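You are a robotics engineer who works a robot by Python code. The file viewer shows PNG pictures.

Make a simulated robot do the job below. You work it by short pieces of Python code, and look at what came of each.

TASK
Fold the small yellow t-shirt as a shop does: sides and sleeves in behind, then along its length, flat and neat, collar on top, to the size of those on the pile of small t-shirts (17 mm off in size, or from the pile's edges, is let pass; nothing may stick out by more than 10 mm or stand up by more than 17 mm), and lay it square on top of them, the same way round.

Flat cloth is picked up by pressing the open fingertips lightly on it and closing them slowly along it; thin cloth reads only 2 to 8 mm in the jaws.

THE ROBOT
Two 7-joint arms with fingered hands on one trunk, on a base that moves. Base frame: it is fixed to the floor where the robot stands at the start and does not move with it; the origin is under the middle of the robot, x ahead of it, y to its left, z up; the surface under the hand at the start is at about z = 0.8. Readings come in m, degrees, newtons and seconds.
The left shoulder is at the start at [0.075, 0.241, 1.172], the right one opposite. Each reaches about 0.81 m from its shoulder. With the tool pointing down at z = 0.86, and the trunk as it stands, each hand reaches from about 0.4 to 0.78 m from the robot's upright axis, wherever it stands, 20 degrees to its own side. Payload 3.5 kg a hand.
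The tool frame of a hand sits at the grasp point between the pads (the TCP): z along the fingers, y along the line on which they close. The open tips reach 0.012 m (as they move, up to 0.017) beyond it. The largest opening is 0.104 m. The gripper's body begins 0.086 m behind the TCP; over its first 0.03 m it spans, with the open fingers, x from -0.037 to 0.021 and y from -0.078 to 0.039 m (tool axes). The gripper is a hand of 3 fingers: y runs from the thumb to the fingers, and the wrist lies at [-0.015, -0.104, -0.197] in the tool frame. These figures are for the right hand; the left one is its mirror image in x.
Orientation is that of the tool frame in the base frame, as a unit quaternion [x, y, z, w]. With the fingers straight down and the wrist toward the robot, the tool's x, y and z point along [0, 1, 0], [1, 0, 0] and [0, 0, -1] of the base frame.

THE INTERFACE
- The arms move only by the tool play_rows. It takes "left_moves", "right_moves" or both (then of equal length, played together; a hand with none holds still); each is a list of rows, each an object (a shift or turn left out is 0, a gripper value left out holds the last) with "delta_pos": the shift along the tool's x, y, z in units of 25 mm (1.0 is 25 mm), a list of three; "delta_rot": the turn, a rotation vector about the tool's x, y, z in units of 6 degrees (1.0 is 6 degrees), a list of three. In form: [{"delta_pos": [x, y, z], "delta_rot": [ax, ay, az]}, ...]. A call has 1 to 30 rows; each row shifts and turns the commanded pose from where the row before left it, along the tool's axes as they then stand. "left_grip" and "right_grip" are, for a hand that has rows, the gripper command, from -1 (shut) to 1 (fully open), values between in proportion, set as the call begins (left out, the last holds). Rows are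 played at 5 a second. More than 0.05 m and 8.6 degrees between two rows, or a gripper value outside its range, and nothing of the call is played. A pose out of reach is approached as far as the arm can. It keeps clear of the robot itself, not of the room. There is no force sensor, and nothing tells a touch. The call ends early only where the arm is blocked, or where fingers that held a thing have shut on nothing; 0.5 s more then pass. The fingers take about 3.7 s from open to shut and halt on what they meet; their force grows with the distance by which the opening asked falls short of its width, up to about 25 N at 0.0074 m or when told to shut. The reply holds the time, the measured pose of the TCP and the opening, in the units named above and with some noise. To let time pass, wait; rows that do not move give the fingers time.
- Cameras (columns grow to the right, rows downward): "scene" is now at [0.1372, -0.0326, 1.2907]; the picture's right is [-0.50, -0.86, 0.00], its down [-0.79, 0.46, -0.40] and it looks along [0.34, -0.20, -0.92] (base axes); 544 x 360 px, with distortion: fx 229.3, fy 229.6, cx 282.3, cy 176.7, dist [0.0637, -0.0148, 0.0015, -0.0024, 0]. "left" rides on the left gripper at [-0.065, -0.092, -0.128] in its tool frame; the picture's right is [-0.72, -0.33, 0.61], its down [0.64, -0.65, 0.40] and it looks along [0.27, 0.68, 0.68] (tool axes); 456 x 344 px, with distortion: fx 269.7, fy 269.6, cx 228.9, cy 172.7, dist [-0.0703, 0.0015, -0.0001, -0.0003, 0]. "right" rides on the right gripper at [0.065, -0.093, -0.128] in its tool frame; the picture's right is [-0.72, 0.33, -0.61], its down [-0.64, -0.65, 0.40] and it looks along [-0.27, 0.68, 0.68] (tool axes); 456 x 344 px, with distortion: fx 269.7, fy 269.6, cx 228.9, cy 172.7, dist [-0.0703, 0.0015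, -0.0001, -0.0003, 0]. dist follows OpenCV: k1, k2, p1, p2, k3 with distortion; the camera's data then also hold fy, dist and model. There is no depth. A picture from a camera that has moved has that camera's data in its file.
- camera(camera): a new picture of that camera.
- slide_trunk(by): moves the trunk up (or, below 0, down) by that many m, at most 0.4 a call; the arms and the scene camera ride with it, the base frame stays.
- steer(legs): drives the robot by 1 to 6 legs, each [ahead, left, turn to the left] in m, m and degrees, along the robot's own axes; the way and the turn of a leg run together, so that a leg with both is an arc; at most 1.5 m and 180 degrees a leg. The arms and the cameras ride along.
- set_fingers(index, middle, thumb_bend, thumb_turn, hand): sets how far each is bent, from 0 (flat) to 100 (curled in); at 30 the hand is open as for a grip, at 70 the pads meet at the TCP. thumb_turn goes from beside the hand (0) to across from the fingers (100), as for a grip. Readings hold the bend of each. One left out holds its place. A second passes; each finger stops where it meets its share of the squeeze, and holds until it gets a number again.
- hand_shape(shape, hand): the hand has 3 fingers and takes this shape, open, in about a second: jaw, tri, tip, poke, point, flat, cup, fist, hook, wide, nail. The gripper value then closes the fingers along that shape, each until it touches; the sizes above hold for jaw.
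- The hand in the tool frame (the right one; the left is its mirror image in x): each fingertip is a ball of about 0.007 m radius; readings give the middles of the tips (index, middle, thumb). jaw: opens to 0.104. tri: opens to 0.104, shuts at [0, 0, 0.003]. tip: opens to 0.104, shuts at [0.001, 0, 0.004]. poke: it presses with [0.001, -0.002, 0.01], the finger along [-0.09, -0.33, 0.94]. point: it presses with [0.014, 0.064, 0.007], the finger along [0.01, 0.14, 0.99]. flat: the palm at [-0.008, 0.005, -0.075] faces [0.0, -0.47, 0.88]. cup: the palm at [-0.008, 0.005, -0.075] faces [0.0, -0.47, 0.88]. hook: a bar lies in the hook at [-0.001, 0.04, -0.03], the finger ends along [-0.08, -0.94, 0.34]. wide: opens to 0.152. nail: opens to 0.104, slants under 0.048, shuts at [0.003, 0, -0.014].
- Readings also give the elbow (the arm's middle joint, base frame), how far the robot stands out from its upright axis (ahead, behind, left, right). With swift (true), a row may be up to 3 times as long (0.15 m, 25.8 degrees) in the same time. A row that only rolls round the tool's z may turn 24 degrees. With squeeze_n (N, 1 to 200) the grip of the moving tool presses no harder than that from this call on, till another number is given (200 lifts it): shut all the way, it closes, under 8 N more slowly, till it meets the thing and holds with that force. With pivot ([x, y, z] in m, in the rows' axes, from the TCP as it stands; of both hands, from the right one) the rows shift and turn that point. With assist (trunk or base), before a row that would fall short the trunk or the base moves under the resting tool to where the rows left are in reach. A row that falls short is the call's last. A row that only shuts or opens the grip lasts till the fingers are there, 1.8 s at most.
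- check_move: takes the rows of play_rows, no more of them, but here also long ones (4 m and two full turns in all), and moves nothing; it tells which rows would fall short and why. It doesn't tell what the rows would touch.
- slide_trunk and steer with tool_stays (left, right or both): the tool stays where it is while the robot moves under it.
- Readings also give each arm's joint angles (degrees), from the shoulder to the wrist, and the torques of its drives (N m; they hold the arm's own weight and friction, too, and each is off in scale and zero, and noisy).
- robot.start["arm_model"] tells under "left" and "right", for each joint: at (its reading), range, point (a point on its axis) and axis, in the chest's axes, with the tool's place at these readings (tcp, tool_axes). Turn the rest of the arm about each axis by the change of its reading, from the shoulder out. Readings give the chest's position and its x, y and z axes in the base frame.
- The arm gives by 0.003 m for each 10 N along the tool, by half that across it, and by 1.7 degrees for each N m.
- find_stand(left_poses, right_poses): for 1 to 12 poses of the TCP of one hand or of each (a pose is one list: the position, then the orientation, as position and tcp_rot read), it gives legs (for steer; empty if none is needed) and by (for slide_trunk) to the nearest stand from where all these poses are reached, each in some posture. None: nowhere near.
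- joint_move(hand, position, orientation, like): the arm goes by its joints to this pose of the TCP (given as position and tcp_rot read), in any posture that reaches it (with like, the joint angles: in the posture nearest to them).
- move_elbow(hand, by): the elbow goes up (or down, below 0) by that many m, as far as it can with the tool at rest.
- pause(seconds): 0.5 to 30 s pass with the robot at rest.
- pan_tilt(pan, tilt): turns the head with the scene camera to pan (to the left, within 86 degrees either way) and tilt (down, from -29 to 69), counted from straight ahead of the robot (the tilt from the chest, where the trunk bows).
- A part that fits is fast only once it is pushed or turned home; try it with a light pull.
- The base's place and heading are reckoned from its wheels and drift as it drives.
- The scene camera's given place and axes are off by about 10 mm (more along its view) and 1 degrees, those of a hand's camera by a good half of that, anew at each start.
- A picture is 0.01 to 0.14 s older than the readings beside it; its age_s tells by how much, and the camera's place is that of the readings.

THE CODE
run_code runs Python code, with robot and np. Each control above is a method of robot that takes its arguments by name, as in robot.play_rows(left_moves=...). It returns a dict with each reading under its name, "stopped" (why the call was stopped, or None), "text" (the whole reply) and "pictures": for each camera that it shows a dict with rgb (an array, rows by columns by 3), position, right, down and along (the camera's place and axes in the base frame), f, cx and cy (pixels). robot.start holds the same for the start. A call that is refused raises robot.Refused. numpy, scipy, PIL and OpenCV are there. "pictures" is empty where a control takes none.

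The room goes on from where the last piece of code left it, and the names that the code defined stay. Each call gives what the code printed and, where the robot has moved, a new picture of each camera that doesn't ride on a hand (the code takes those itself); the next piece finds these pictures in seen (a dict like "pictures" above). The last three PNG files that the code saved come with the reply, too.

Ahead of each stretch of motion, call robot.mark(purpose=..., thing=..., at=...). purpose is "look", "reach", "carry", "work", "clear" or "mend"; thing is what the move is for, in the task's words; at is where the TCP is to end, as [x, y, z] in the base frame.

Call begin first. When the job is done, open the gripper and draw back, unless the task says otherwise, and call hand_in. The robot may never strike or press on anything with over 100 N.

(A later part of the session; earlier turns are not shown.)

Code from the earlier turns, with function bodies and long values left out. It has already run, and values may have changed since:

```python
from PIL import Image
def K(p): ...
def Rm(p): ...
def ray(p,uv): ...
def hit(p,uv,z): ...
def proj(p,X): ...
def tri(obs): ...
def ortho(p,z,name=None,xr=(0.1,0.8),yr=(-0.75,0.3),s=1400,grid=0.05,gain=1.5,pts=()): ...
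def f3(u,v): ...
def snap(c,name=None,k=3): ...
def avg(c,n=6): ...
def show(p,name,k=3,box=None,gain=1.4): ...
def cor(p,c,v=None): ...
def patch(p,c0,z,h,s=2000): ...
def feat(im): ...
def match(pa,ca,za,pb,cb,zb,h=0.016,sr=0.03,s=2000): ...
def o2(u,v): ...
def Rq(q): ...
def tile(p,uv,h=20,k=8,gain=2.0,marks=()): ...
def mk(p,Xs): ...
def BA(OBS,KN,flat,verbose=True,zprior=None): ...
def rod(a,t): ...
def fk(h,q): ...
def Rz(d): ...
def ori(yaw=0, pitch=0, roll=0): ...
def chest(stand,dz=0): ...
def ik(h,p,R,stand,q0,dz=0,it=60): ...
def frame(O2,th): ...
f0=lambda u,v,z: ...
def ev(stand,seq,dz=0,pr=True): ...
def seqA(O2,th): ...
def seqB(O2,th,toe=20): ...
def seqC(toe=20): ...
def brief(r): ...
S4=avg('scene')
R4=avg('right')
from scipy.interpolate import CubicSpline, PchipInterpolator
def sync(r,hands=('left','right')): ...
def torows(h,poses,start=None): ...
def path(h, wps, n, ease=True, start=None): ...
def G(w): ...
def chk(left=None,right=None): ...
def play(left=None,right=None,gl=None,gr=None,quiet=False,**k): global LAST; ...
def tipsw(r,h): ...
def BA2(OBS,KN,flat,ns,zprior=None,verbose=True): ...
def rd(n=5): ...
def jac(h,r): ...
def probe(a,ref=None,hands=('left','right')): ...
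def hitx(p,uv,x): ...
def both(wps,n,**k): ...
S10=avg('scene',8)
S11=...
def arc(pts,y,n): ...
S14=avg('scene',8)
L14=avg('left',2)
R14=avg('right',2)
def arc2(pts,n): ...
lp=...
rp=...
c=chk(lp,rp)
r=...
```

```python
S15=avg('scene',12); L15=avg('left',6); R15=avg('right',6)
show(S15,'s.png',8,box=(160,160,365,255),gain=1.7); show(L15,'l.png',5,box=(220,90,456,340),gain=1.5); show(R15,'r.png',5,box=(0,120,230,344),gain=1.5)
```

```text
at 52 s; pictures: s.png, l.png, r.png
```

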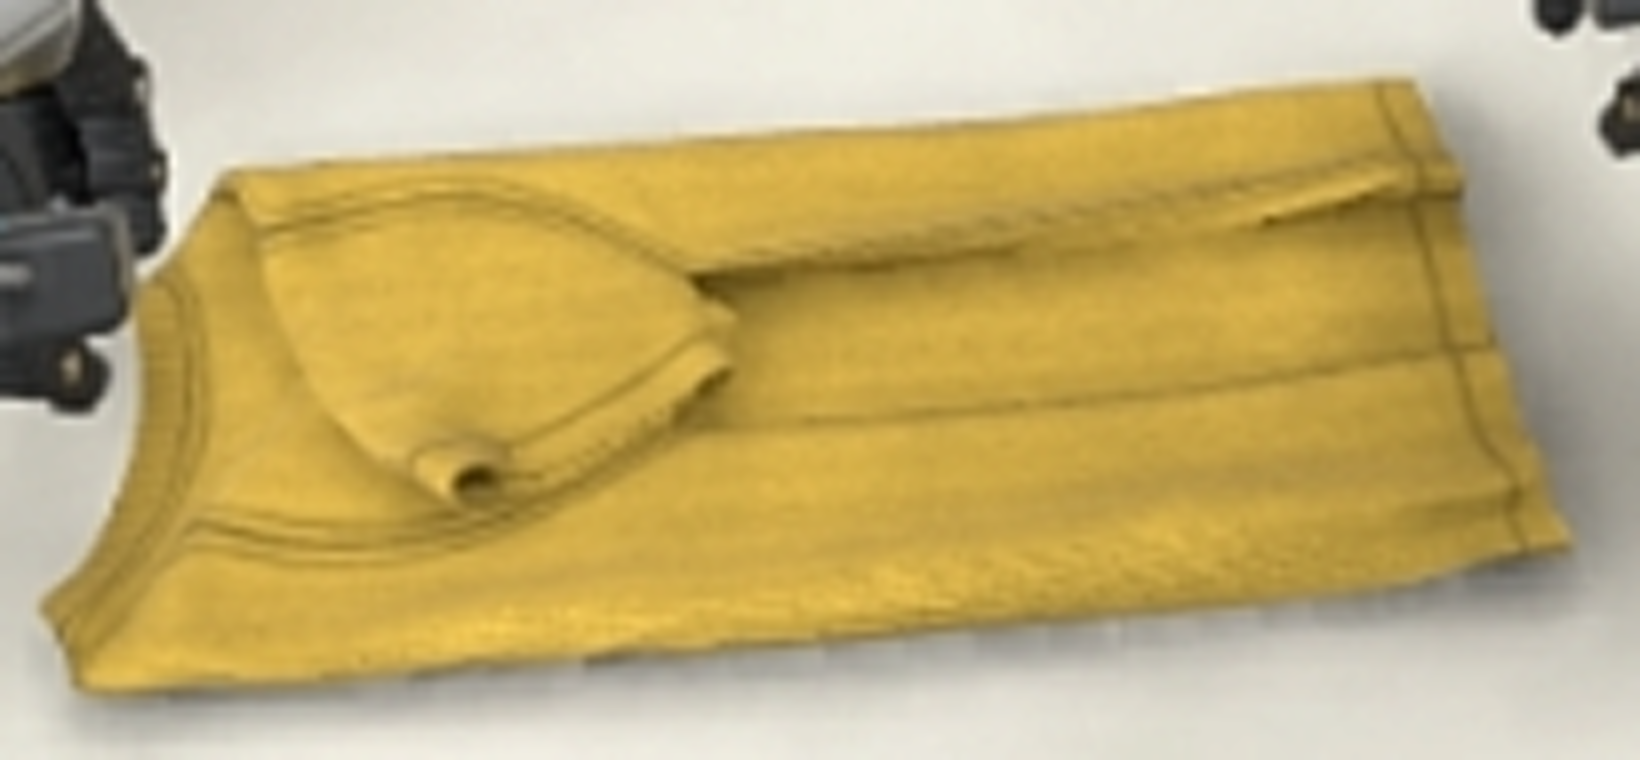

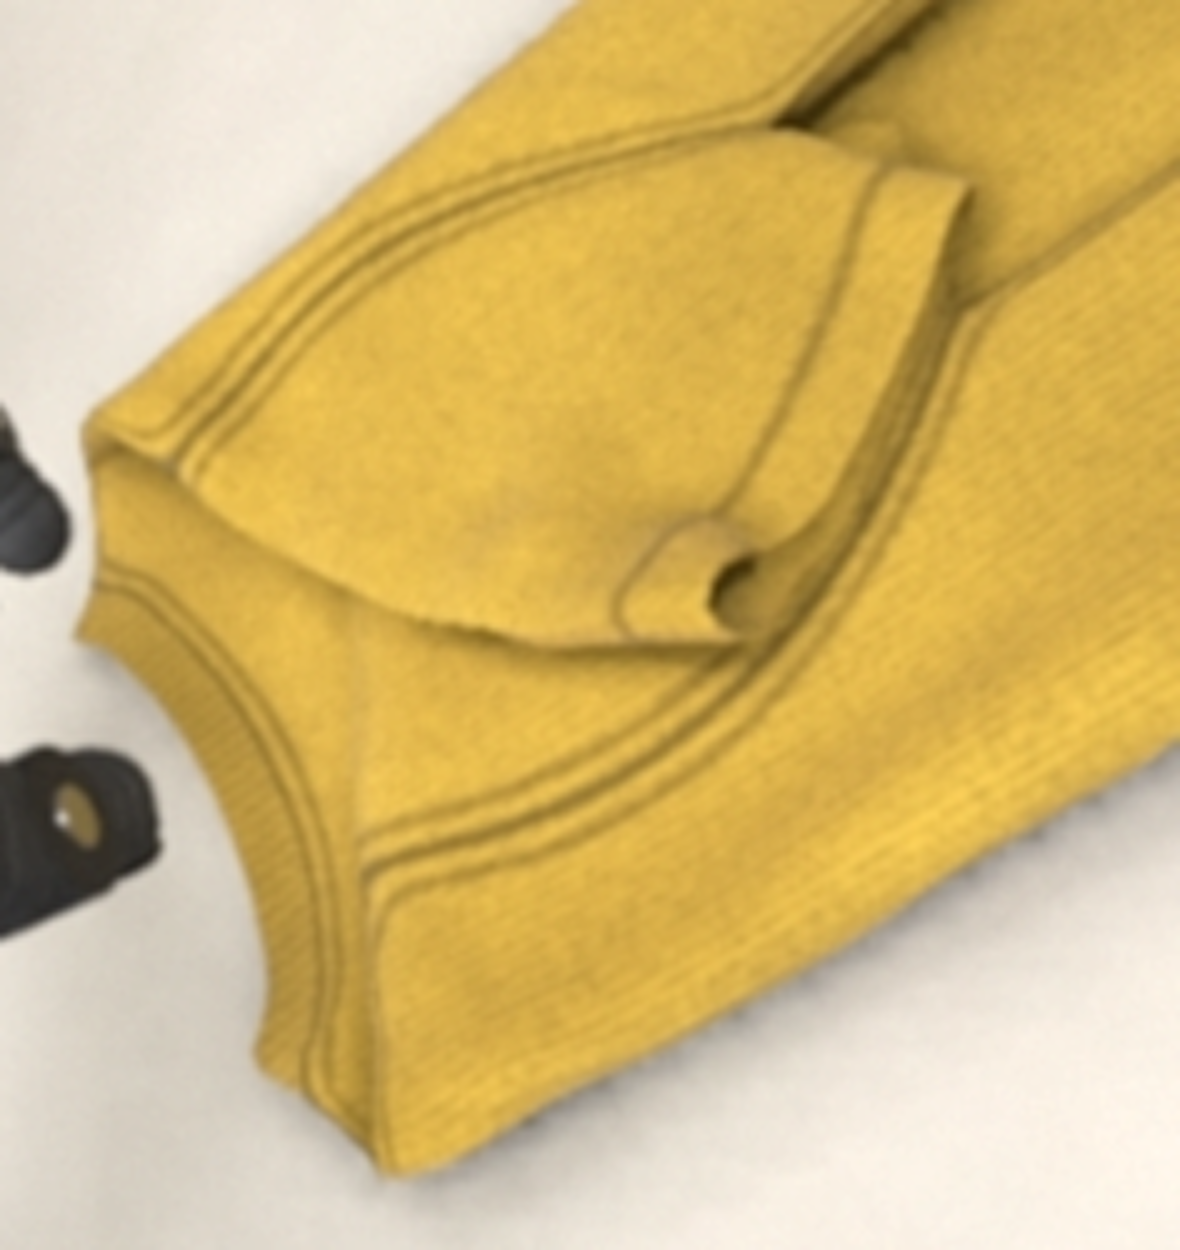

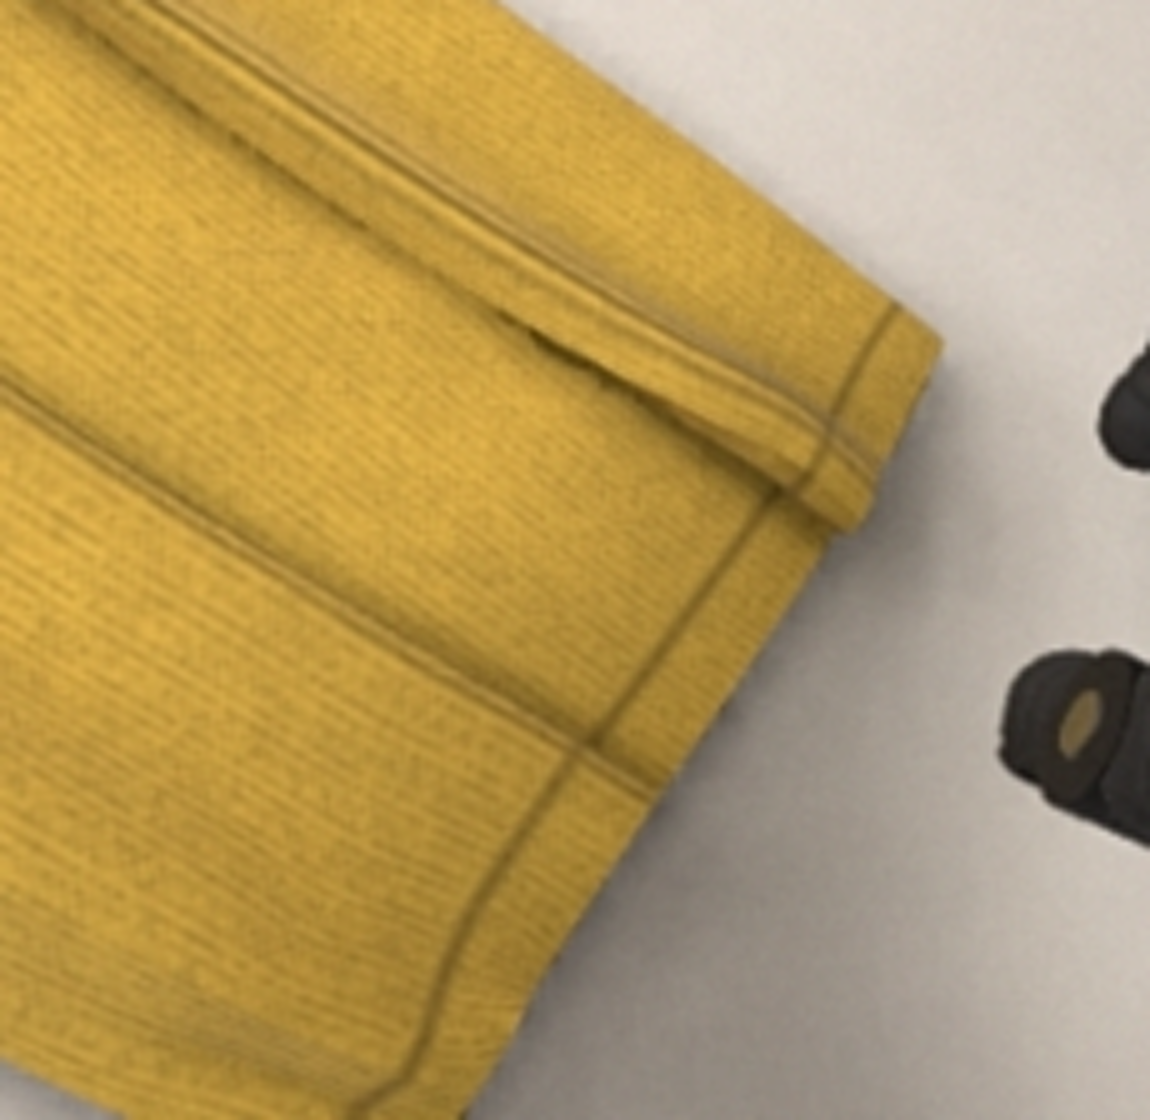

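```python
def px(box,k): return lambda u,v:((u+0.5)/k-0.5+box[0],(v+0.5)/k-0.5+box[1])
s_,l_,r_=px((160,160),8),px((220,90),5),px((0,120),5)
CS,CL,CR=cor(S15,'scene'),cor(L15,'left'),cor(R15,'right')
for n,a,b in [('collar near',(40,607),(255,1052)),('shoulder near',(85,692),(392,1175)),('shoulder far',(225,178),(85,425)),('seam1 end',(190,522),(368,865)),('seam2 end',(262,232),(178,465)),
  ('cuff tip',(460,508),(745,638)),('cuff loop top',(470,462),(728,563)),('cuff stitch top',(452,440),(690,520)),('cuff low',(733,365),(972,185)),('pit2',(690,275),(775,122)),('pit1',(678,432),(965,310))]:
    X,e=tri([(CS,s_(*a)),(CL,l_(*b))]); print(n,np.round(X,4),e)
for n,a,b in [('hem far',(1412,80),(942,342)),('stitch far',(1377,82),(897,303)),('flap2 corner',(1462,192),(855,532)),('flap2 stitch',(1418,160),(832,425)),('flap1 stitch',(1456,352),(588,745)),('flap1 corner',(1495,348),(655,800)),('kink',(1519,490),(408,1075))]:
    X,e=tri([(CS,s_(*a)),(CR,r_(*b))]); print(n,np.round(X,4),e)
ims=[ortho(cor(p,'scene'),0.832,None,xr=(0.33,0.65),yr=(-0.76,-0.48),s=2400,grid=0.02,gain=2) for p in(S4,S11 if False else S10)]
Image.fromarray(np.hstack(ims)).save('p.png')
show(R4,'r.png',3,gain=1.7)
```

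```text
collar near [0.2573 0.0173 0.7859] [0.0001, 0.0001]
shoulder near [ 0.2218 -0.0071  0.8021] [0.0013, 0.0013]
shoulder far [ 0.3801 -0.0281  0.8293] [0.0004, 0.0004]
seam1 end [ 0.2663 -0.0314  0.8111] [0.0002, 0.0002]
seam2 end [ 0.3708 -0.036   0.8097] [0.0009, 0.0009]
cuff tip [ 0.26   -0.1089  0.8149] [0.0001, 0.0001]
cuff loop top [ 0.2654 -0.1144  0.8307] [0.0002, 0.0002]
cuff stitch top [ 0.266  -0.1133  0.8458] [0.0016, 0.0016]
cuff low [ 0.3026 -0.188   0.8109] [0.0006, 0.0006]
pit2 [ 0.3368 -0.1751  0.8137] [0.0003, 0.0003]
pit1 [ 0.2844 -0.1711  0.8079] [0.0013, 0.0013]
hem far [ 0.3999 -0.4301  0.8095] [0.0004, 0.0004]
stitch far [ 0.3971 -0.416   0.8137] [0.0006, 0.0006]
flap2 corner [ 0.3517 -0.4361  0.8053] [0.0001, 0.0001]
flap2 stitch [ 0.3578 -0.4183  0.8197] [0.002, 0.002]
flap1 stitch [ 0.2871 -0.4146  0.8093] [0.0011, 0.0011]
flap1 corner [ 0.2858 -0.4278  0.8107] [0.0003, 0.0003]
kink [ 0.2337 -0.4174  0.8169] [0.0009, 0.0009]
at 52 s; pictures: p.png, r.png
```

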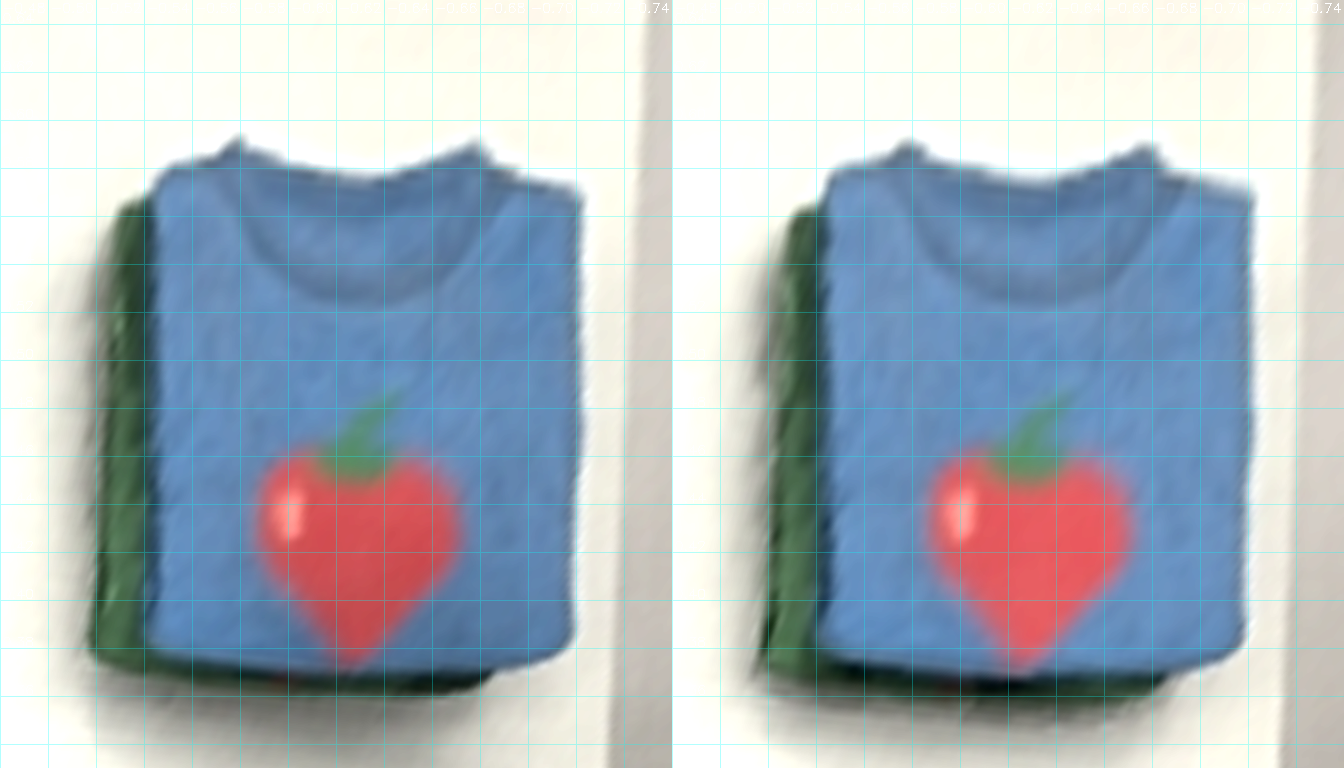

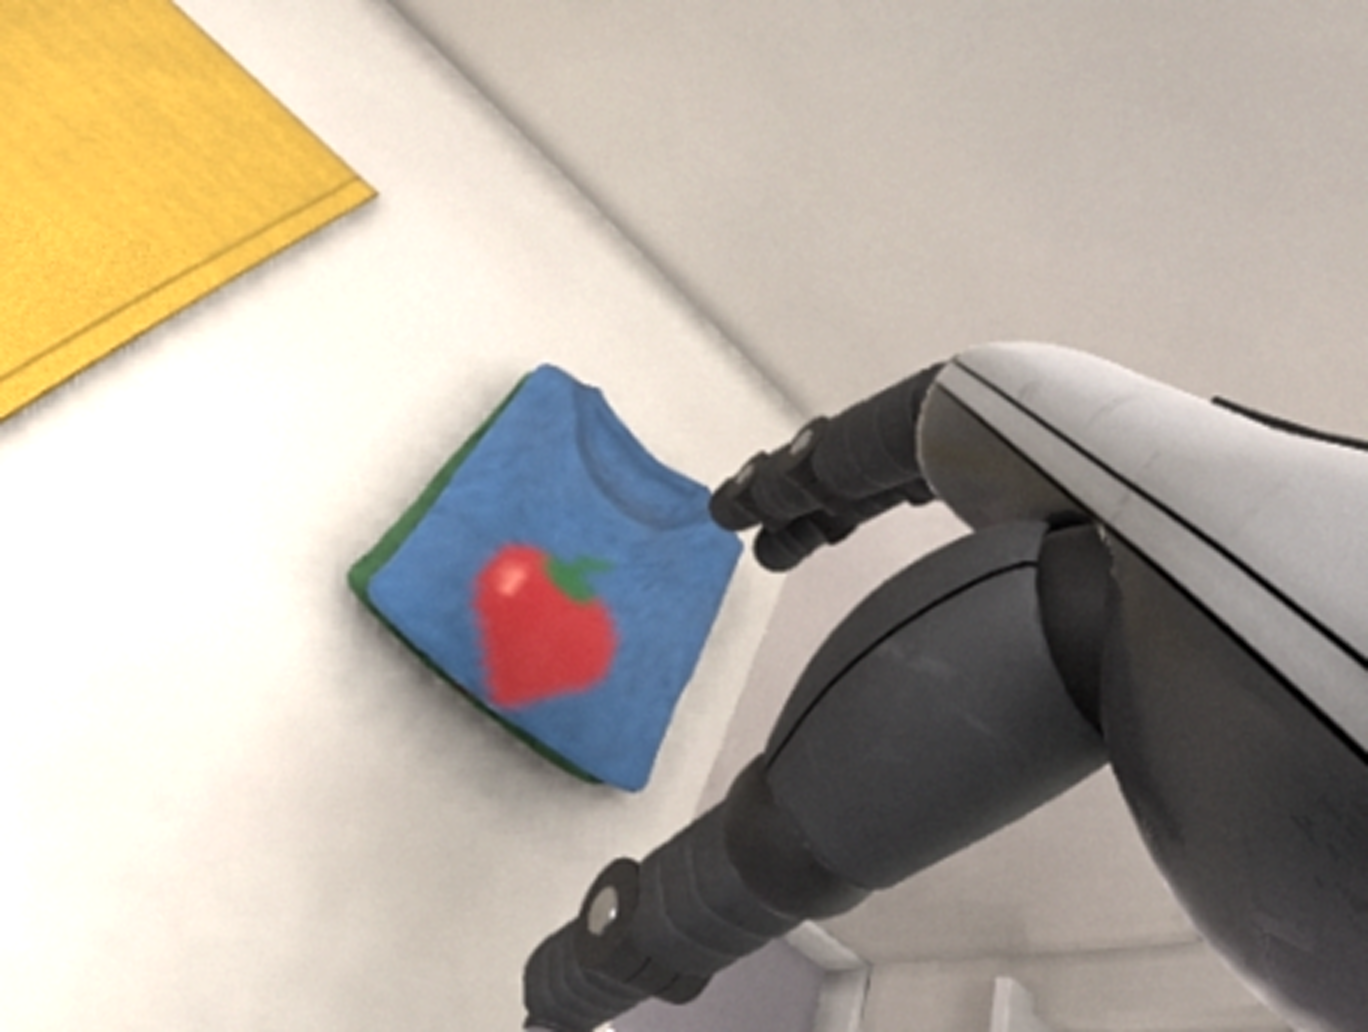

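```python
rng=np.random.default_rng(0)
SEEDS=[np.array(x,float) for x in([75,52,-76,133,40,-88,77],[47,43,-38,123,34,-93,48],[70,40,-60,80,80,-70,-30],[100,0,-95,90,55,-95,110],[40,60,-40,100,100,-50,-60],[68,14,-50,65,27,-72,39])]
def ikb(h,p,R,stand,q0=None,dz=0):
    best=None
    for s in ([q0] if q0 is not None else [])+SEEDS:
        q,e,pts=ik(h,p,R,stand,s,dz,it=45)
        if best is None or e<best[1]-1e-4: best=(q,e,pts)
        if e<5e-4: break
    return best
def ev(stand,seq,dz=0):
    q={'left':None,'right':None}; print('stand',stand,dz)
    for name,pl,Rl,prr,Rr_ in seq:
        s=name.ljust(9)
        for h,p,R in(('left',pl,Rl),('right',prr,Rr_)):
            q[h],e,pts=ikb(h,p,R,stand,q[h],dz)
            w=Rz(-stand[2])@(pts[5]-[stand[0],stand[1],0]); d=np.linalg.norm(pts[5]-pts[1])
            s+=f' |{h[0]} e{e*1000:4.0f} d{d:.2f} w({w[0]:.2f},{w[1]:.2f}) q{np.round(q[h]).astype(int).tolist()}'
        print(s)
def sq(xl,xr,yl=-85,yr=85): return [('sh',[xl,-0.02,.815],ori(yl,6),[xr,-0.028,.815],ori(yr,-6)),('mid',[xl,-0.2,.88],ori(yl,-10),[xr,-0.2,.88],ori(yr,15)),('hem',[xl,-0.385,.845],ori(yl,-25),[xr,-0.385,.845],ori(yr,35)),('out',[xl,-0.45,.84],ori(yl,-10),[xr,-0.45,.84],ori(yr,10))]
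ev((-0.186,-0.214,0),sq(.238,.375)); ev((-0.13,-0.24,0),sq(.238,.375)); ev((-0.10,-0.27,0),sq(.375,.238))
tp=[('pick',[.372,-.41,.82],ori(-110,-6),[.238,-.41,.82],ori(-70,-6)),('lift',[.372,-.33,1.08],ori(-110,10),[.238,-.33,1.08],ori(-70,10))]
for s in[(-0.13,-0.24,0),(-0.10,-0.20,-25),(-0.09,-0.12,-35)]: ev(s,tp)
for s in[(-0.04,-0.55,0),(-0.03,-0.4,-20)]: ev(s,seqC())
```

```text
stand (-0.186, -0.214, 0) 0
sh        |l e   0 d0.40 w(0.43,0.32) q[63, 61, -77, 104, 106, -48, -60] |r e  63 d0.58 w(0.55,0.05) q[78, -17, -82, 27, 89, -55, -44]
mid       |l e   0 d0.40 w(0.43,0.08) q[80, 27, -82, 105, 78, -67, -9] |r e   0 d0.52 w(0.56,-0.14) q[69, 16, -62, 66, 96, -59, -54]
hem       |l e   7 d0.55 w(0.44,-0.15) q[83, -21, -90, 51, 77, -74, -12] |r e   0 d0.55 w(0.56,-0.37) q[53, 26, -29, 50, 111, -81, -92]
out       |l e  32 d0.55 w(0.45,-0.15) q[79, -21, -88, 48, 77, -59, -15] |r e   0 d0.53 w(0.56,-0.37) q[60, 35, -42, 60, 98, -80, -78]
stand (-0.13, -0.24, 0) 0
sh        |l e   0 d0.36 w(0.37,0.35) q[60, 71, -79, 115, 107, -43, -62] |r e 183 d0.58 w(0.59,-0.02) q[82, -21, -76, 4, 96, -56, -65]
mid       |l e   0 d0.34 w(0.38,0.11) q[77, 34, -82, 120, 73, -68, -1] |r e   0 d0.47 w(0.51,-0.11) q[74, 23, -77, 83, 97, -45, -40]
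hem       |l e   0 d0.49 w(0.38,-0.13) q[81, -12, -91, 76, 72, -77, 4] |r e   0 d0.50 w(0.50,-0.34) q[41, 35, -33, 75, 115, -70, -83]
out       |l e   0 d0.50 w(0.38,-0.14) q[75, -14, -87, 74, 64, -65, 2] |r e   0 d0.47 w(0.51,-0.35) q[51, 44, -43, 83, 99, -72, -67]
stand (-0.1, -0.27, 0) 0
sh        |l e   0 d0.46 w(0.48,0.38) q[61, 57, -68, 86, 113, -60, -74] |r e   0 d0.51 w(0.35,0.16) q[69, -19, -89, 70, 58, -59, 4]
mid       |l e   0 d0.43 w(0.48,0.14) q[79, 32, -78, 96, 84, -68, -25] |r e   0 d0.34 w(0.34,-0.08) q[63, 27, -79, 121, 56, -48, 3]
hem       |l e   0 d0.55 w(0.49,-0.10) q[83, -14, -86, 52, 77, -75, -20] |r e   0 d0.35 w(0.34,-0.31) q[20, 58, -42, 117, 121, -40, -81]
out       |l e   0 d0.55 w(0.48,-0.11) q[78, -16, -81, 49, 76, -63, -24] |r e   0 d0.32 w(0.34,-0.32) q[35, 68, -51, 125, 94, -48, -49]
stand (-0.13, -0.24, 0) 0
pick      |l e  58 d0.58 w(0.56,-0.05) q[80, -21, -78, 18, 96, -68, -74] |r e   0 d0.33 w(0.33,-0.10) q[81, 30, -103, 123, 58, -111, 166]
lift      |l e   0 d0.54 w(0.56,0.03) q[95, 2, -62, 57, 110, -84, -54] |r e   0 d0.37 w(0.31,0.03) q[150, -3, -116, 112, 121, -99, 160]
stand (-0.1, -0.2, -25) 0
pick      |l e   0 d0.50 w(0.52,0.09) q[75, 19, -81, 75, 85, -59, -35] |r e   0 d0.38 w(0.33,0.00) q[83, 10, -103, 110, 53, -107, 147]
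lift      |l e   0 d0.42 w(0.49,0.22) q[88, 40, -59, 99, 107, -73, -28] |r e   0 d0.41 w(0.25,0.11) q[146, -15, -104, 103, 109, -100, 148]
stand (-0.09, -0.12, -35) 0
pick      |l e   0 d0.50 w(0.54,0.11) q[76, 20, -80, 72, 83, -57, -28] |r e   0 d0.39 w(0.36,-0.01) q[78, 14, -97, 106, 43, -104, 127]
lift      |l e   0 d0.41 w(0.48,0.23) q[89, 43, -60, 101, 102, -70, -19] |r e   0 d0.39 w(0.27,0.08) q[142, -8, -104, 107, 98, -98, 141]
stand (-0.04, -0.55, 0) 0
over      |l e   0 d0.33 w(0.31,0.04) q[122, 20, -85, 122, 78, -85, 84] |r e   0 d0.27 w(0.31,-0.19) q[115, 50, -77, 136, 81, -86, 67]
pile      |l e   0 d0.58 w(0.60,0.01) q[88, -10, -84, 27, 73, -67, 19] |r e   0 d0.54 w(0.60,-0.16) q[86, 18, -84, 57, 73, -69, 20]
stand (-0.03, -0.4, -20) 0
over      |l e   0 d0.37 w(0.32,-0.00) q[128, 13, -92, 114, 82, -90, 101] |r e   0 d0.35 w(0.39,-0.21) q[104, 49, -70, 118, 85, -77, 31]
pile      |l e   0 d0.56 w(0.60,0.07) q[89, 4, -89, 44, 71, -70, 43] |r e  30 d0.58 w(0.62,-0.10) q[84, -3, -65, 26, 64, -70, -14]
at 52 s; pictures: none, as the robot has not moved
```

```python
robot.mark(purpose='reach',thing='small yellow t-shirt (shoulders)',at=[0.375,-0.028,0.815])
r=robot.steer(legs=[[0.09,-0.046,0]]); LAST=r; brief(r); sync(r)
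S16=avg('scene',8)
ortho(cor(S16,'scene'),0.81,'o.png',xr=(0.15,0.50),yr=(-0.5,0.08),s=2400,grid=0.05,gain=1.7);
```

```text
t 53.2 stopped None base [-0.0977, -0.2649, -0.8] chest [-0.0421, -0.2661, 1.1755]
  left [0.3603, -0.0881, 0.9194] [0.707, 0.707, 0.0, -0.001] w 0.0286 q [75.2, 52.5, -76.3, 133.0, 39.8, -88.1, 77.7] elb [0.176, 0.193, 1.096]
     tips [[-0.0064, 0.0217, 0.0048], [0.0118, 0.0213, 0.0041], [-0.0001, -0.0216, 0.0034]] bend [59.0, 59.0, 59.0, 100.0] tq [5.37, 1.33, 7.91, 1.26, -0.58, 0.32, 0.18]
  right [0.3999, -0.4881, 0.9196] [0.705, 0.709, 0.002, 0.0] w 0.0288 q [46.7, 43.0, -37.8, 123.6, 33.8, -93.0, 48.1] elb [0.133, -0.702, 1.003]
     tips [[0.0061, 0.0214, 0.0032], [-0.0108, 0.0223, 0.0048], [-0.0001, -0.022, 0.0028]] bend [60.0, 59.0, 59.0, 100.0] tq [10.52, 3.52, 4.12, 2.02, -0.45, 0.49, -0.04]
at 53 s; pictures: scene, o.png
```

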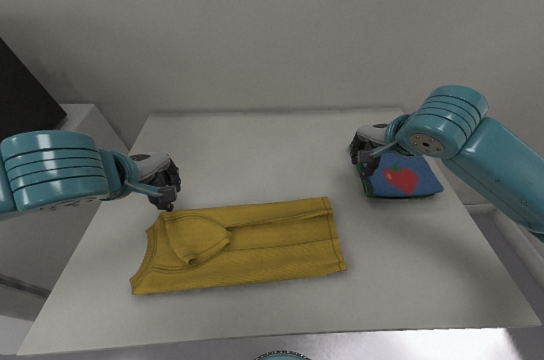

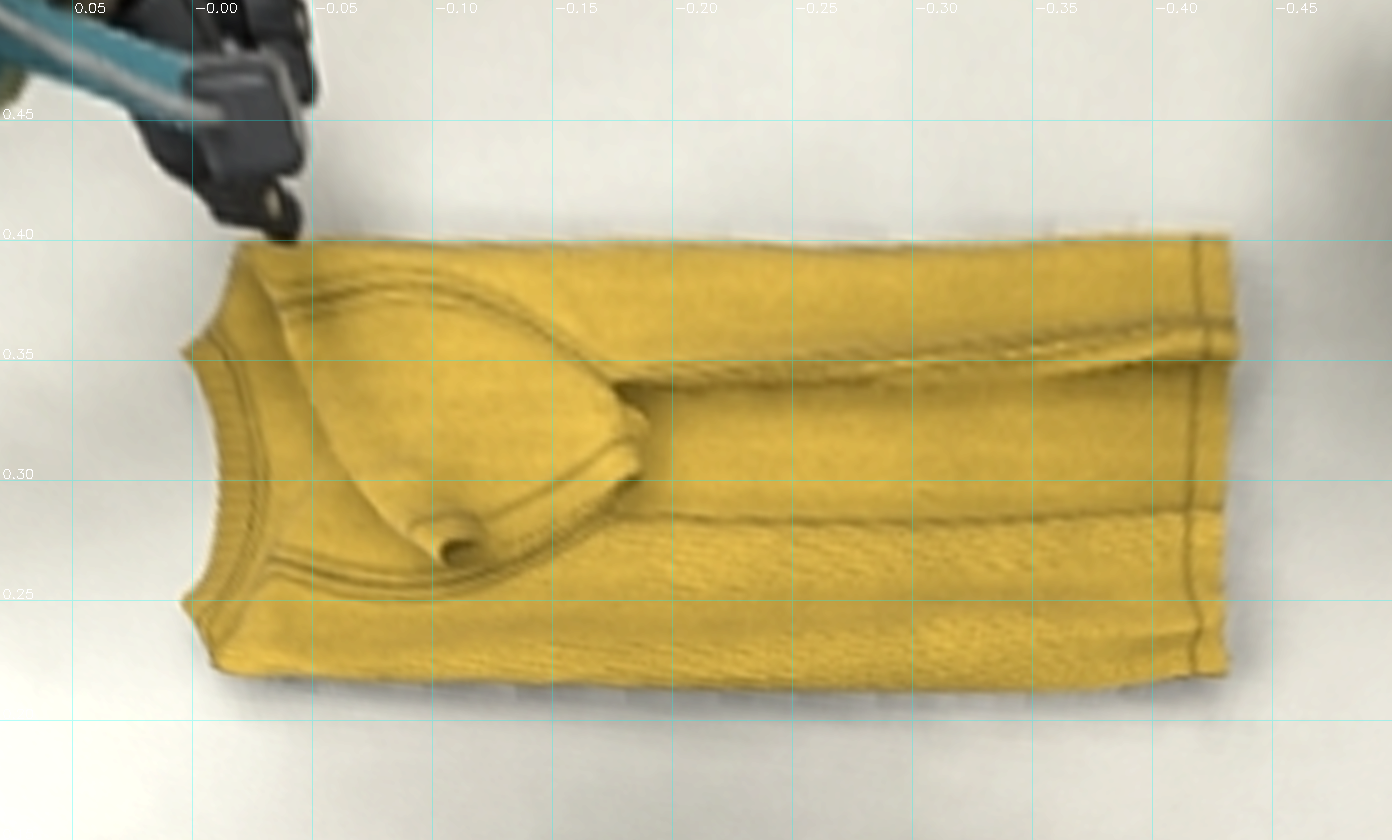

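```python
lp=path('left',[([0.375,-0.024,0.87],ori(-85,-4))],16)
rp=path('right',[([0.33,-0.30,0.905],ori(45,-5)),([0.267,-0.138,0.86],ori(82,-10))],16)
ex_l=[([0.375,-0.024,0.815],ori(-85,-4)),([0.375,-0.024,0.815],ori(-85,-4)),([0.375,-0.2,0.88],ori(-85,-15)),([0.375,-0.385,0.845],ori(-80,-25)),([0.375,-0.45,0.84],ori(-80,-10))]
ex_r=[([0.267,-0.138,0.825],ori(82,-10)),([0.24,-0.018,0.815],ori(82,-4)),([0.24,-0.2,0.88],ori(82,15)),([0.24,-0.385,0.845],ori(85,35)),([0.24,-0.45,0.84],ori(85,10))]
c=chk(lp+ex_l,rp+ex_r)
```

```text
every row is in reach
left fingertips at the last pose, as now bent (base frame): [[0.373, -0.471, 0.832], [0.39, -0.468, 0.832], [0.372, -0.428, 0.84]]
right fingertips at the last pose, as now bent (base frame): [[0.236, -0.428, 0.84], [0.253, -0.429, 0.84], [0.238, -0.471, 0.833]]
at 53 s; pictures: scene
```

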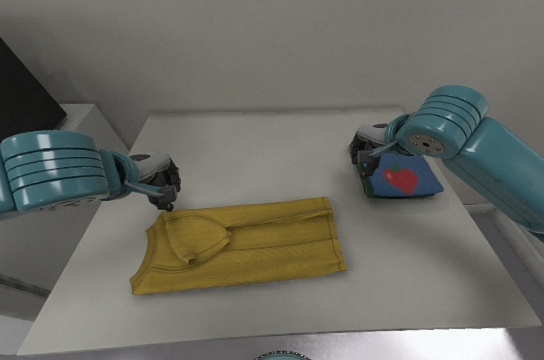

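```python
print(max(np.linalg.norm(x['delta_pos'])*25 for x in torows('right',rp)),max(np.linalg.norm(x['delta_rot'])*6 for x in torows('left',lp)))
robot.mark(purpose='reach',thing='small yellow t-shirt (cuff, then shoulders)',at=[0.267,-0.138,0.825])
r=play(lp,rp,gl=G(0.040),gr=G(0.040)); 
S17=avg('scene',4); L17=avg('left',3); R17=avg('right',3); show(L17,'l.png',2);show(R17,'r.png',3)
```

```text
30.890230418819193 6.956610387180055
left pos [0.3753, -0.0251, 0.8702] err mm [ 0.3 -1.1  0.2] deg [0.  0.1 0.1] w 0.0396
right pos [0.2677, -0.1384, 0.86] err mm [ 0.7 -0.4  0. ] deg [ 0.1 -0.  -0.1] w 0.0398
NOTE ["left joints allow a turn about the tool's z of: [140.0, -190.0]", "right joints allow a turn about the tool's z of: [90.0, -70.0]"]
t 56.9 stopped None base [-0.0974, -0.2651, -0.8] chest [-0.0416, -0.2667, 1.1758]
  left [0.3753, -0.0251, 0.8702] [0.998, 0.044, -0.002, -0.035] w 0.0396 q [75.6, 59.7, -77.4, 98.2, 103.8, -62.7, -54.0] elb [0.15, 0.218, 1.109]
     tips [[-0.0062, 0.0268, 0.0037], [0.0108, 0.0273, 0.0038], [0.0003, -0.028, 0.0024]] bend [54.0, 55.0, 55.0, 100.0] tq [6.07, 1.64, 8.58, 0.76, 0.37, 0.44, 0.24]
  right [0.2677, -0.1384, 0.86] [0.07, 0.994, -0.086, -0.006] w 0.0398 q [61.6, -1.9, -71.6, 95.2, 51.7, -81.9, 1.5] elb [0.22, -0.473, 0.998]
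     tips [[0.006, 0.0274, 0.0039], [-0.0114, 0.0264, 0.0037], [-0.0004, -0.0285, 0.0035]] bend [55.0, 55.0, 55.0, 100.0] tq [11.76, -4.33, 4.13, 2.73, 0.08, 0.43, -0.08]
at 57 s; pictures: scene, l.png, r.png
```

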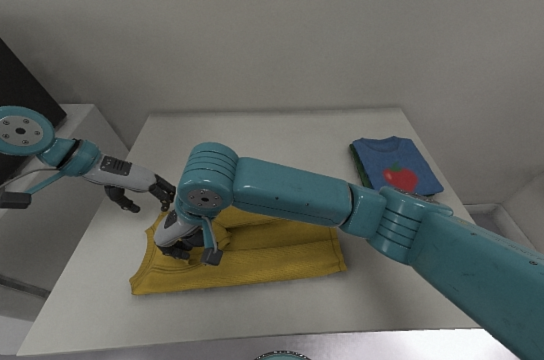

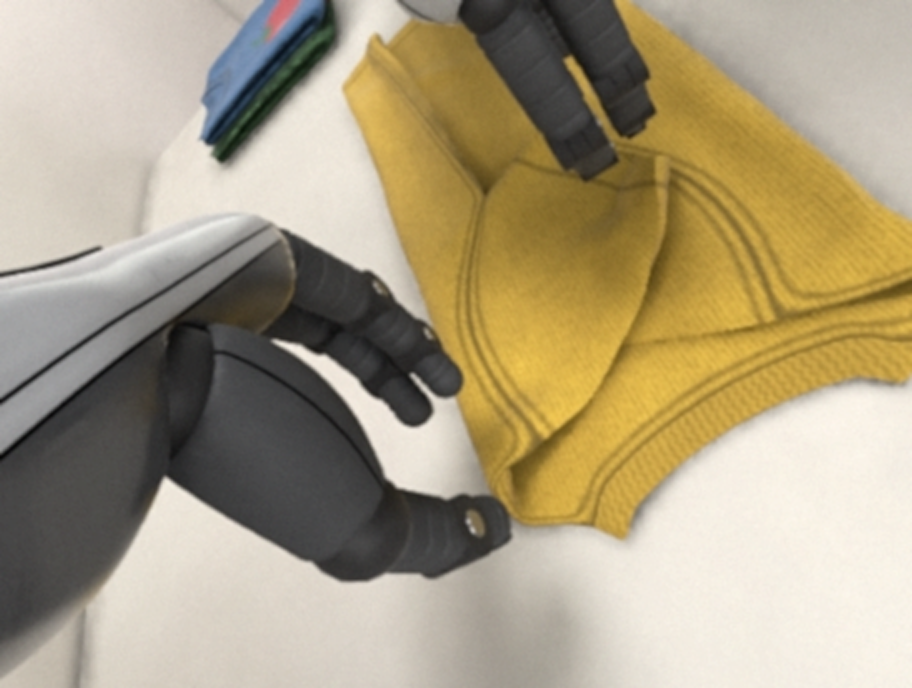

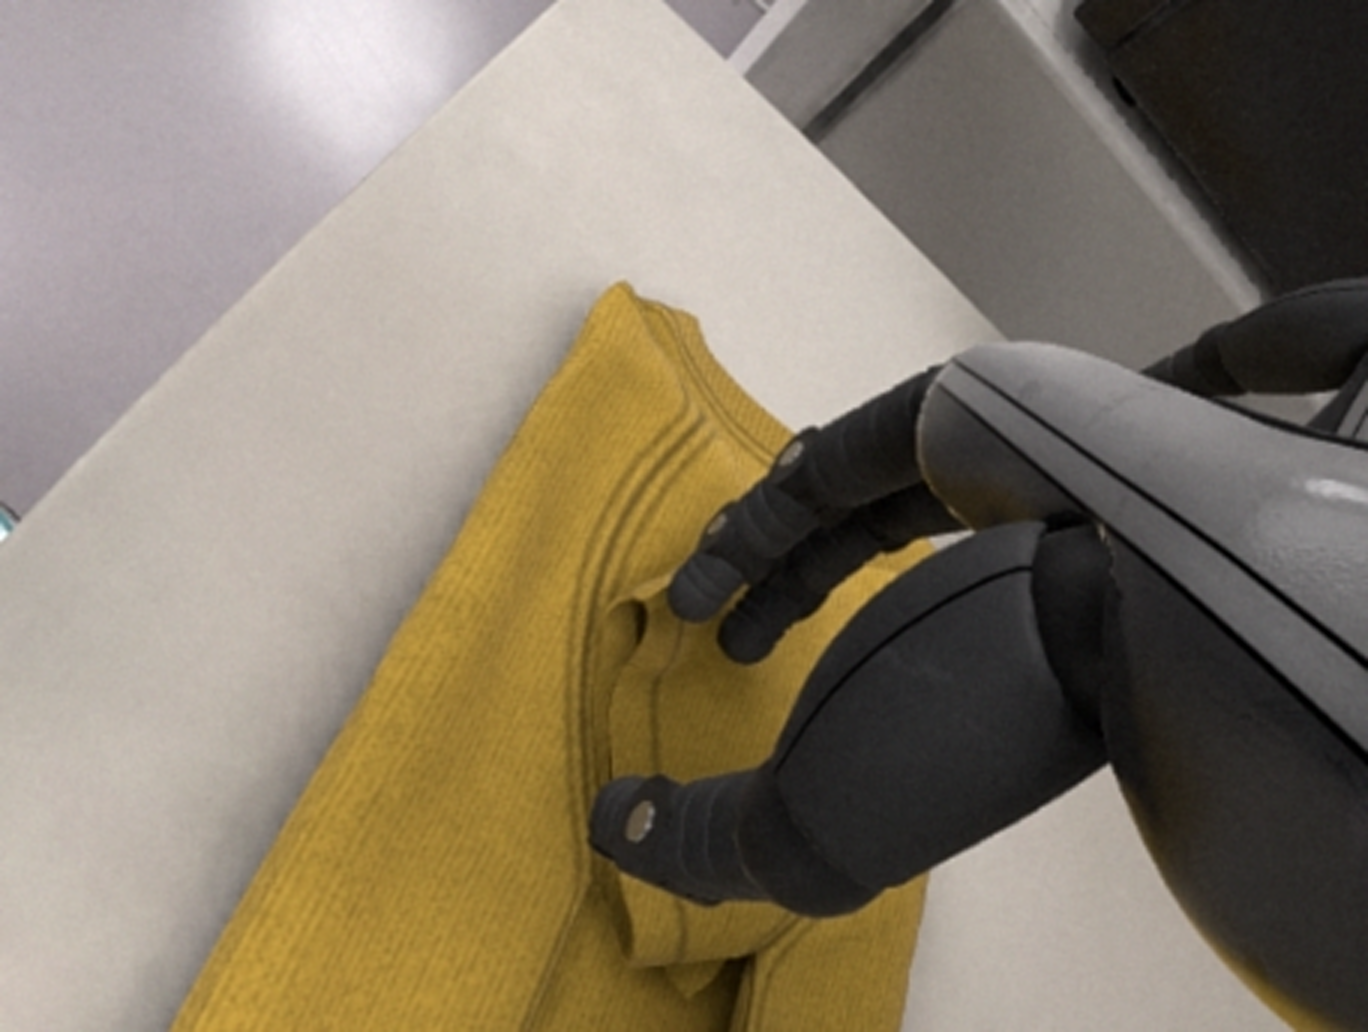

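```python
CS,CL,CR=cor(S16,'scene'),cor(L17,'left'),cor(R17,'right')
f2=lambda u,v:((u+0.5)/2-0.5,(v+0.5)/2-0.5)
def sx(x,y,z=0.81): return tuple(proj(CS,[x,y,z])[0])
print('loop edge top',tri([(CR,f3(636,603)),(CL,f2(662,157)),(CS,sx(0.276,-0.108))]))
print('seam1 end',tri([(CR,f3(704,418)),(CL,f2(781,316)),(CS,sx(0.267,-0.032))]))
print('collar near',tri([(CR,f3(699,316)),(CL,f2(900,381)),(CS,sx(0.249,0.005))]))
print('collar far',tri([(CL,f2(627,538)),(CS,sx(0.353,0.005))]))
print('seam2 end',tri([(CL,f2(541,441)),(CS,sx(0.372,-0.038))]))
print('far corner top',tri([(CL,f2(497,485)),(CS,sx(0.399,-0.021))]))
print('near corner top',tri([(CR,f3(623,283)),(CS,sx(0.222,-0.011))]))
print(tipsw(r,'right'),tipsw(r,'left'))
a=ortho(CL,0.805,None,xr=(0.2,0.43),yr=(-0.15,0.03),s=3500,grid=0.02,pts=tipsw(r,'left'))
b=ortho(CR,0.805,None,xr=(0.2,0.43),yr=(-0.15,0.03),s=3500,grid=0.02,pts=tipsw(r,'right'))
Image.fromarray(np.hstack([a,b])).save('o.png')
```

```text
loop edge top (array([ 0.26575893, -0.1103124 ,  0.82492127]), [0.003, 0.0022, 0.0051])
seam1 end (array([ 0.2686237 , -0.03007382,  0.80723616]), [0.0006, 0.0005, 0.0006])
collar near (array([0.25319778, 0.00888097, 0.80368511]), [0.001, 0.0017, 0.0019])
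collar far (array([0.3569986 , 0.00904027, 0.80303917]), [0.0001, 0.0001])
seam2 end (array([ 0.37004731, -0.03866078,  0.81133784]), [0.001, 0.001])
far corner top (array([ 0.39036743, -0.02741192,  0.82197125]), [0.0007, 0.0007])
near corner top (array([ 0.22067379, -0.01534894,  0.81913901]), [0.0014, 0.0014])
[[ 0.26544908 -0.11149599  0.85145147]
 [ 0.28254409 -0.11487583  0.85182219]
 [ 0.264077   -0.16685067  0.86144678]] [[ 0.37144977 -0.05201821  0.86463624]
 [ 0.38842693 -0.05101145  0.86448592]
 [ 0.37312465  0.00291663  0.86976827]]
at 57 s; pictures: o.png
```

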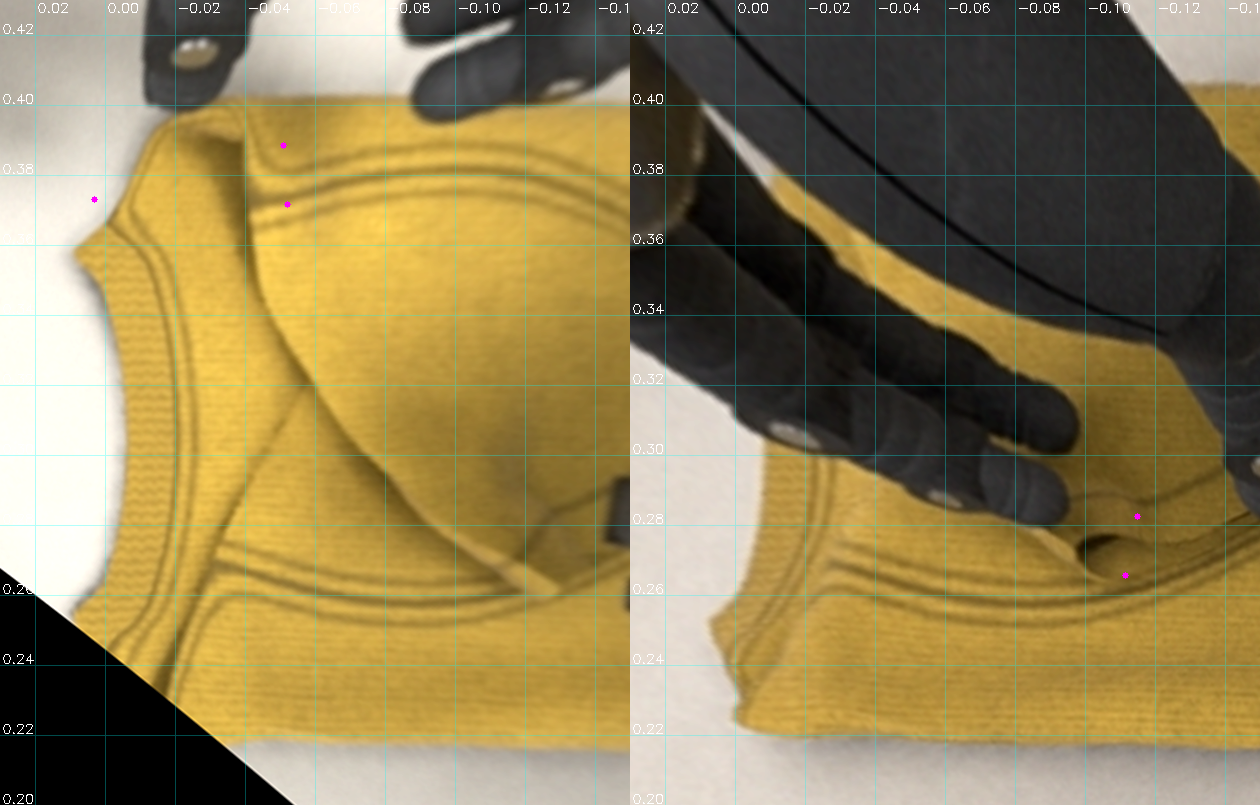

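```python
robot.mark(purpose='work',thing='small yellow t-shirt (press the curled cuff flat)',at=[0.268,-0.137,0.822])
r=play(right=path('right',[([0.268,-0.137,0.822],ori(82,-10))],5),quiet=True); probe(r,hands=('right',))
robot.mark(purpose='reach',thing='small yellow t-shirt (shoulders)',at=[0.246,-0.023,0.815])
lp=path('left',[([0.372,-0.032,0.842],ori(-88,4))],9)
rp=path('right',[([0.266,-0.13,0.848],ori(82,-9)),([0.252,-0.06,0.852],ori(84,-6)),([0.244,-0.025,0.842],ori(85,-5))],9)
r=play(lp,rp,quiet=True)
S18=avg('scene',4); L18=avg('left',3); R18=avg('right',3); show(L18,'l.png',3);show(R18,'r.png',3)
a=ortho(cor(L18,'left'),0.805,None,xr=(0.2,0.43),yr=(-0.15,0.03),s=3500,grid=0.02,pts=tipsw(r,'left'))
b=ortho(cor(R18,'right'),0.805,None,xr=(0.2,0.43),yr=(-0.15,0.03),s=3500,grid=0.02,pts=tipsw(r,'right'))
Image.fromarray(np.hstack([a,b])).save('o.png'); print(tipsw(r,'right'),tipsw(r,'left'))
```

```text
right pos [0.2684, -0.1366, 0.8227] err mm [0.4 0.4 0.7] deg [ 0.1 -0.  -0.1] w 0.0396
NOTE ["right joints allow a turn about the tool's z of: [100.0, -70.0]"]
   right tipz [3.9 3.7 3.5] tipy [ 27.4  26.4 -28.5] low [0.8072 0.8075 0.8171]
left pos [0.3732, -0.0326, 0.8422] err mm [ 1.2 -0.6  0.2] deg [ 0.2 -0.2 -0. ] w 0.0396
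right pos [0.2447, -0.025, 0.8421] err mm [0.7 0.  0.1] deg [-0.   0.1 -0.2] w 0.0398
NOTE ["left joints allow a turn about the tool's z of: [130.0, -70.0]", "right joints allow a turn about the tool's z of: [40.0, -20.0]"]
[[ 2.41139509e-01  2.38198013e-03  8.35813501e-01]
 [ 2.58381155e-01 -1.60088762e-04  8.36065532e-01]
 [ 2.42511141e-01 -5.36166986e-02  8.41123548e-01]] [[ 0.36792989 -0.05978149  0.84026021]
 [ 0.38493737 -0.05970667  0.84024234]
 [ 0.37256418 -0.00482516  0.83795692]]
at 61 s; pictures: scene, l.png, r.png, o.png
```

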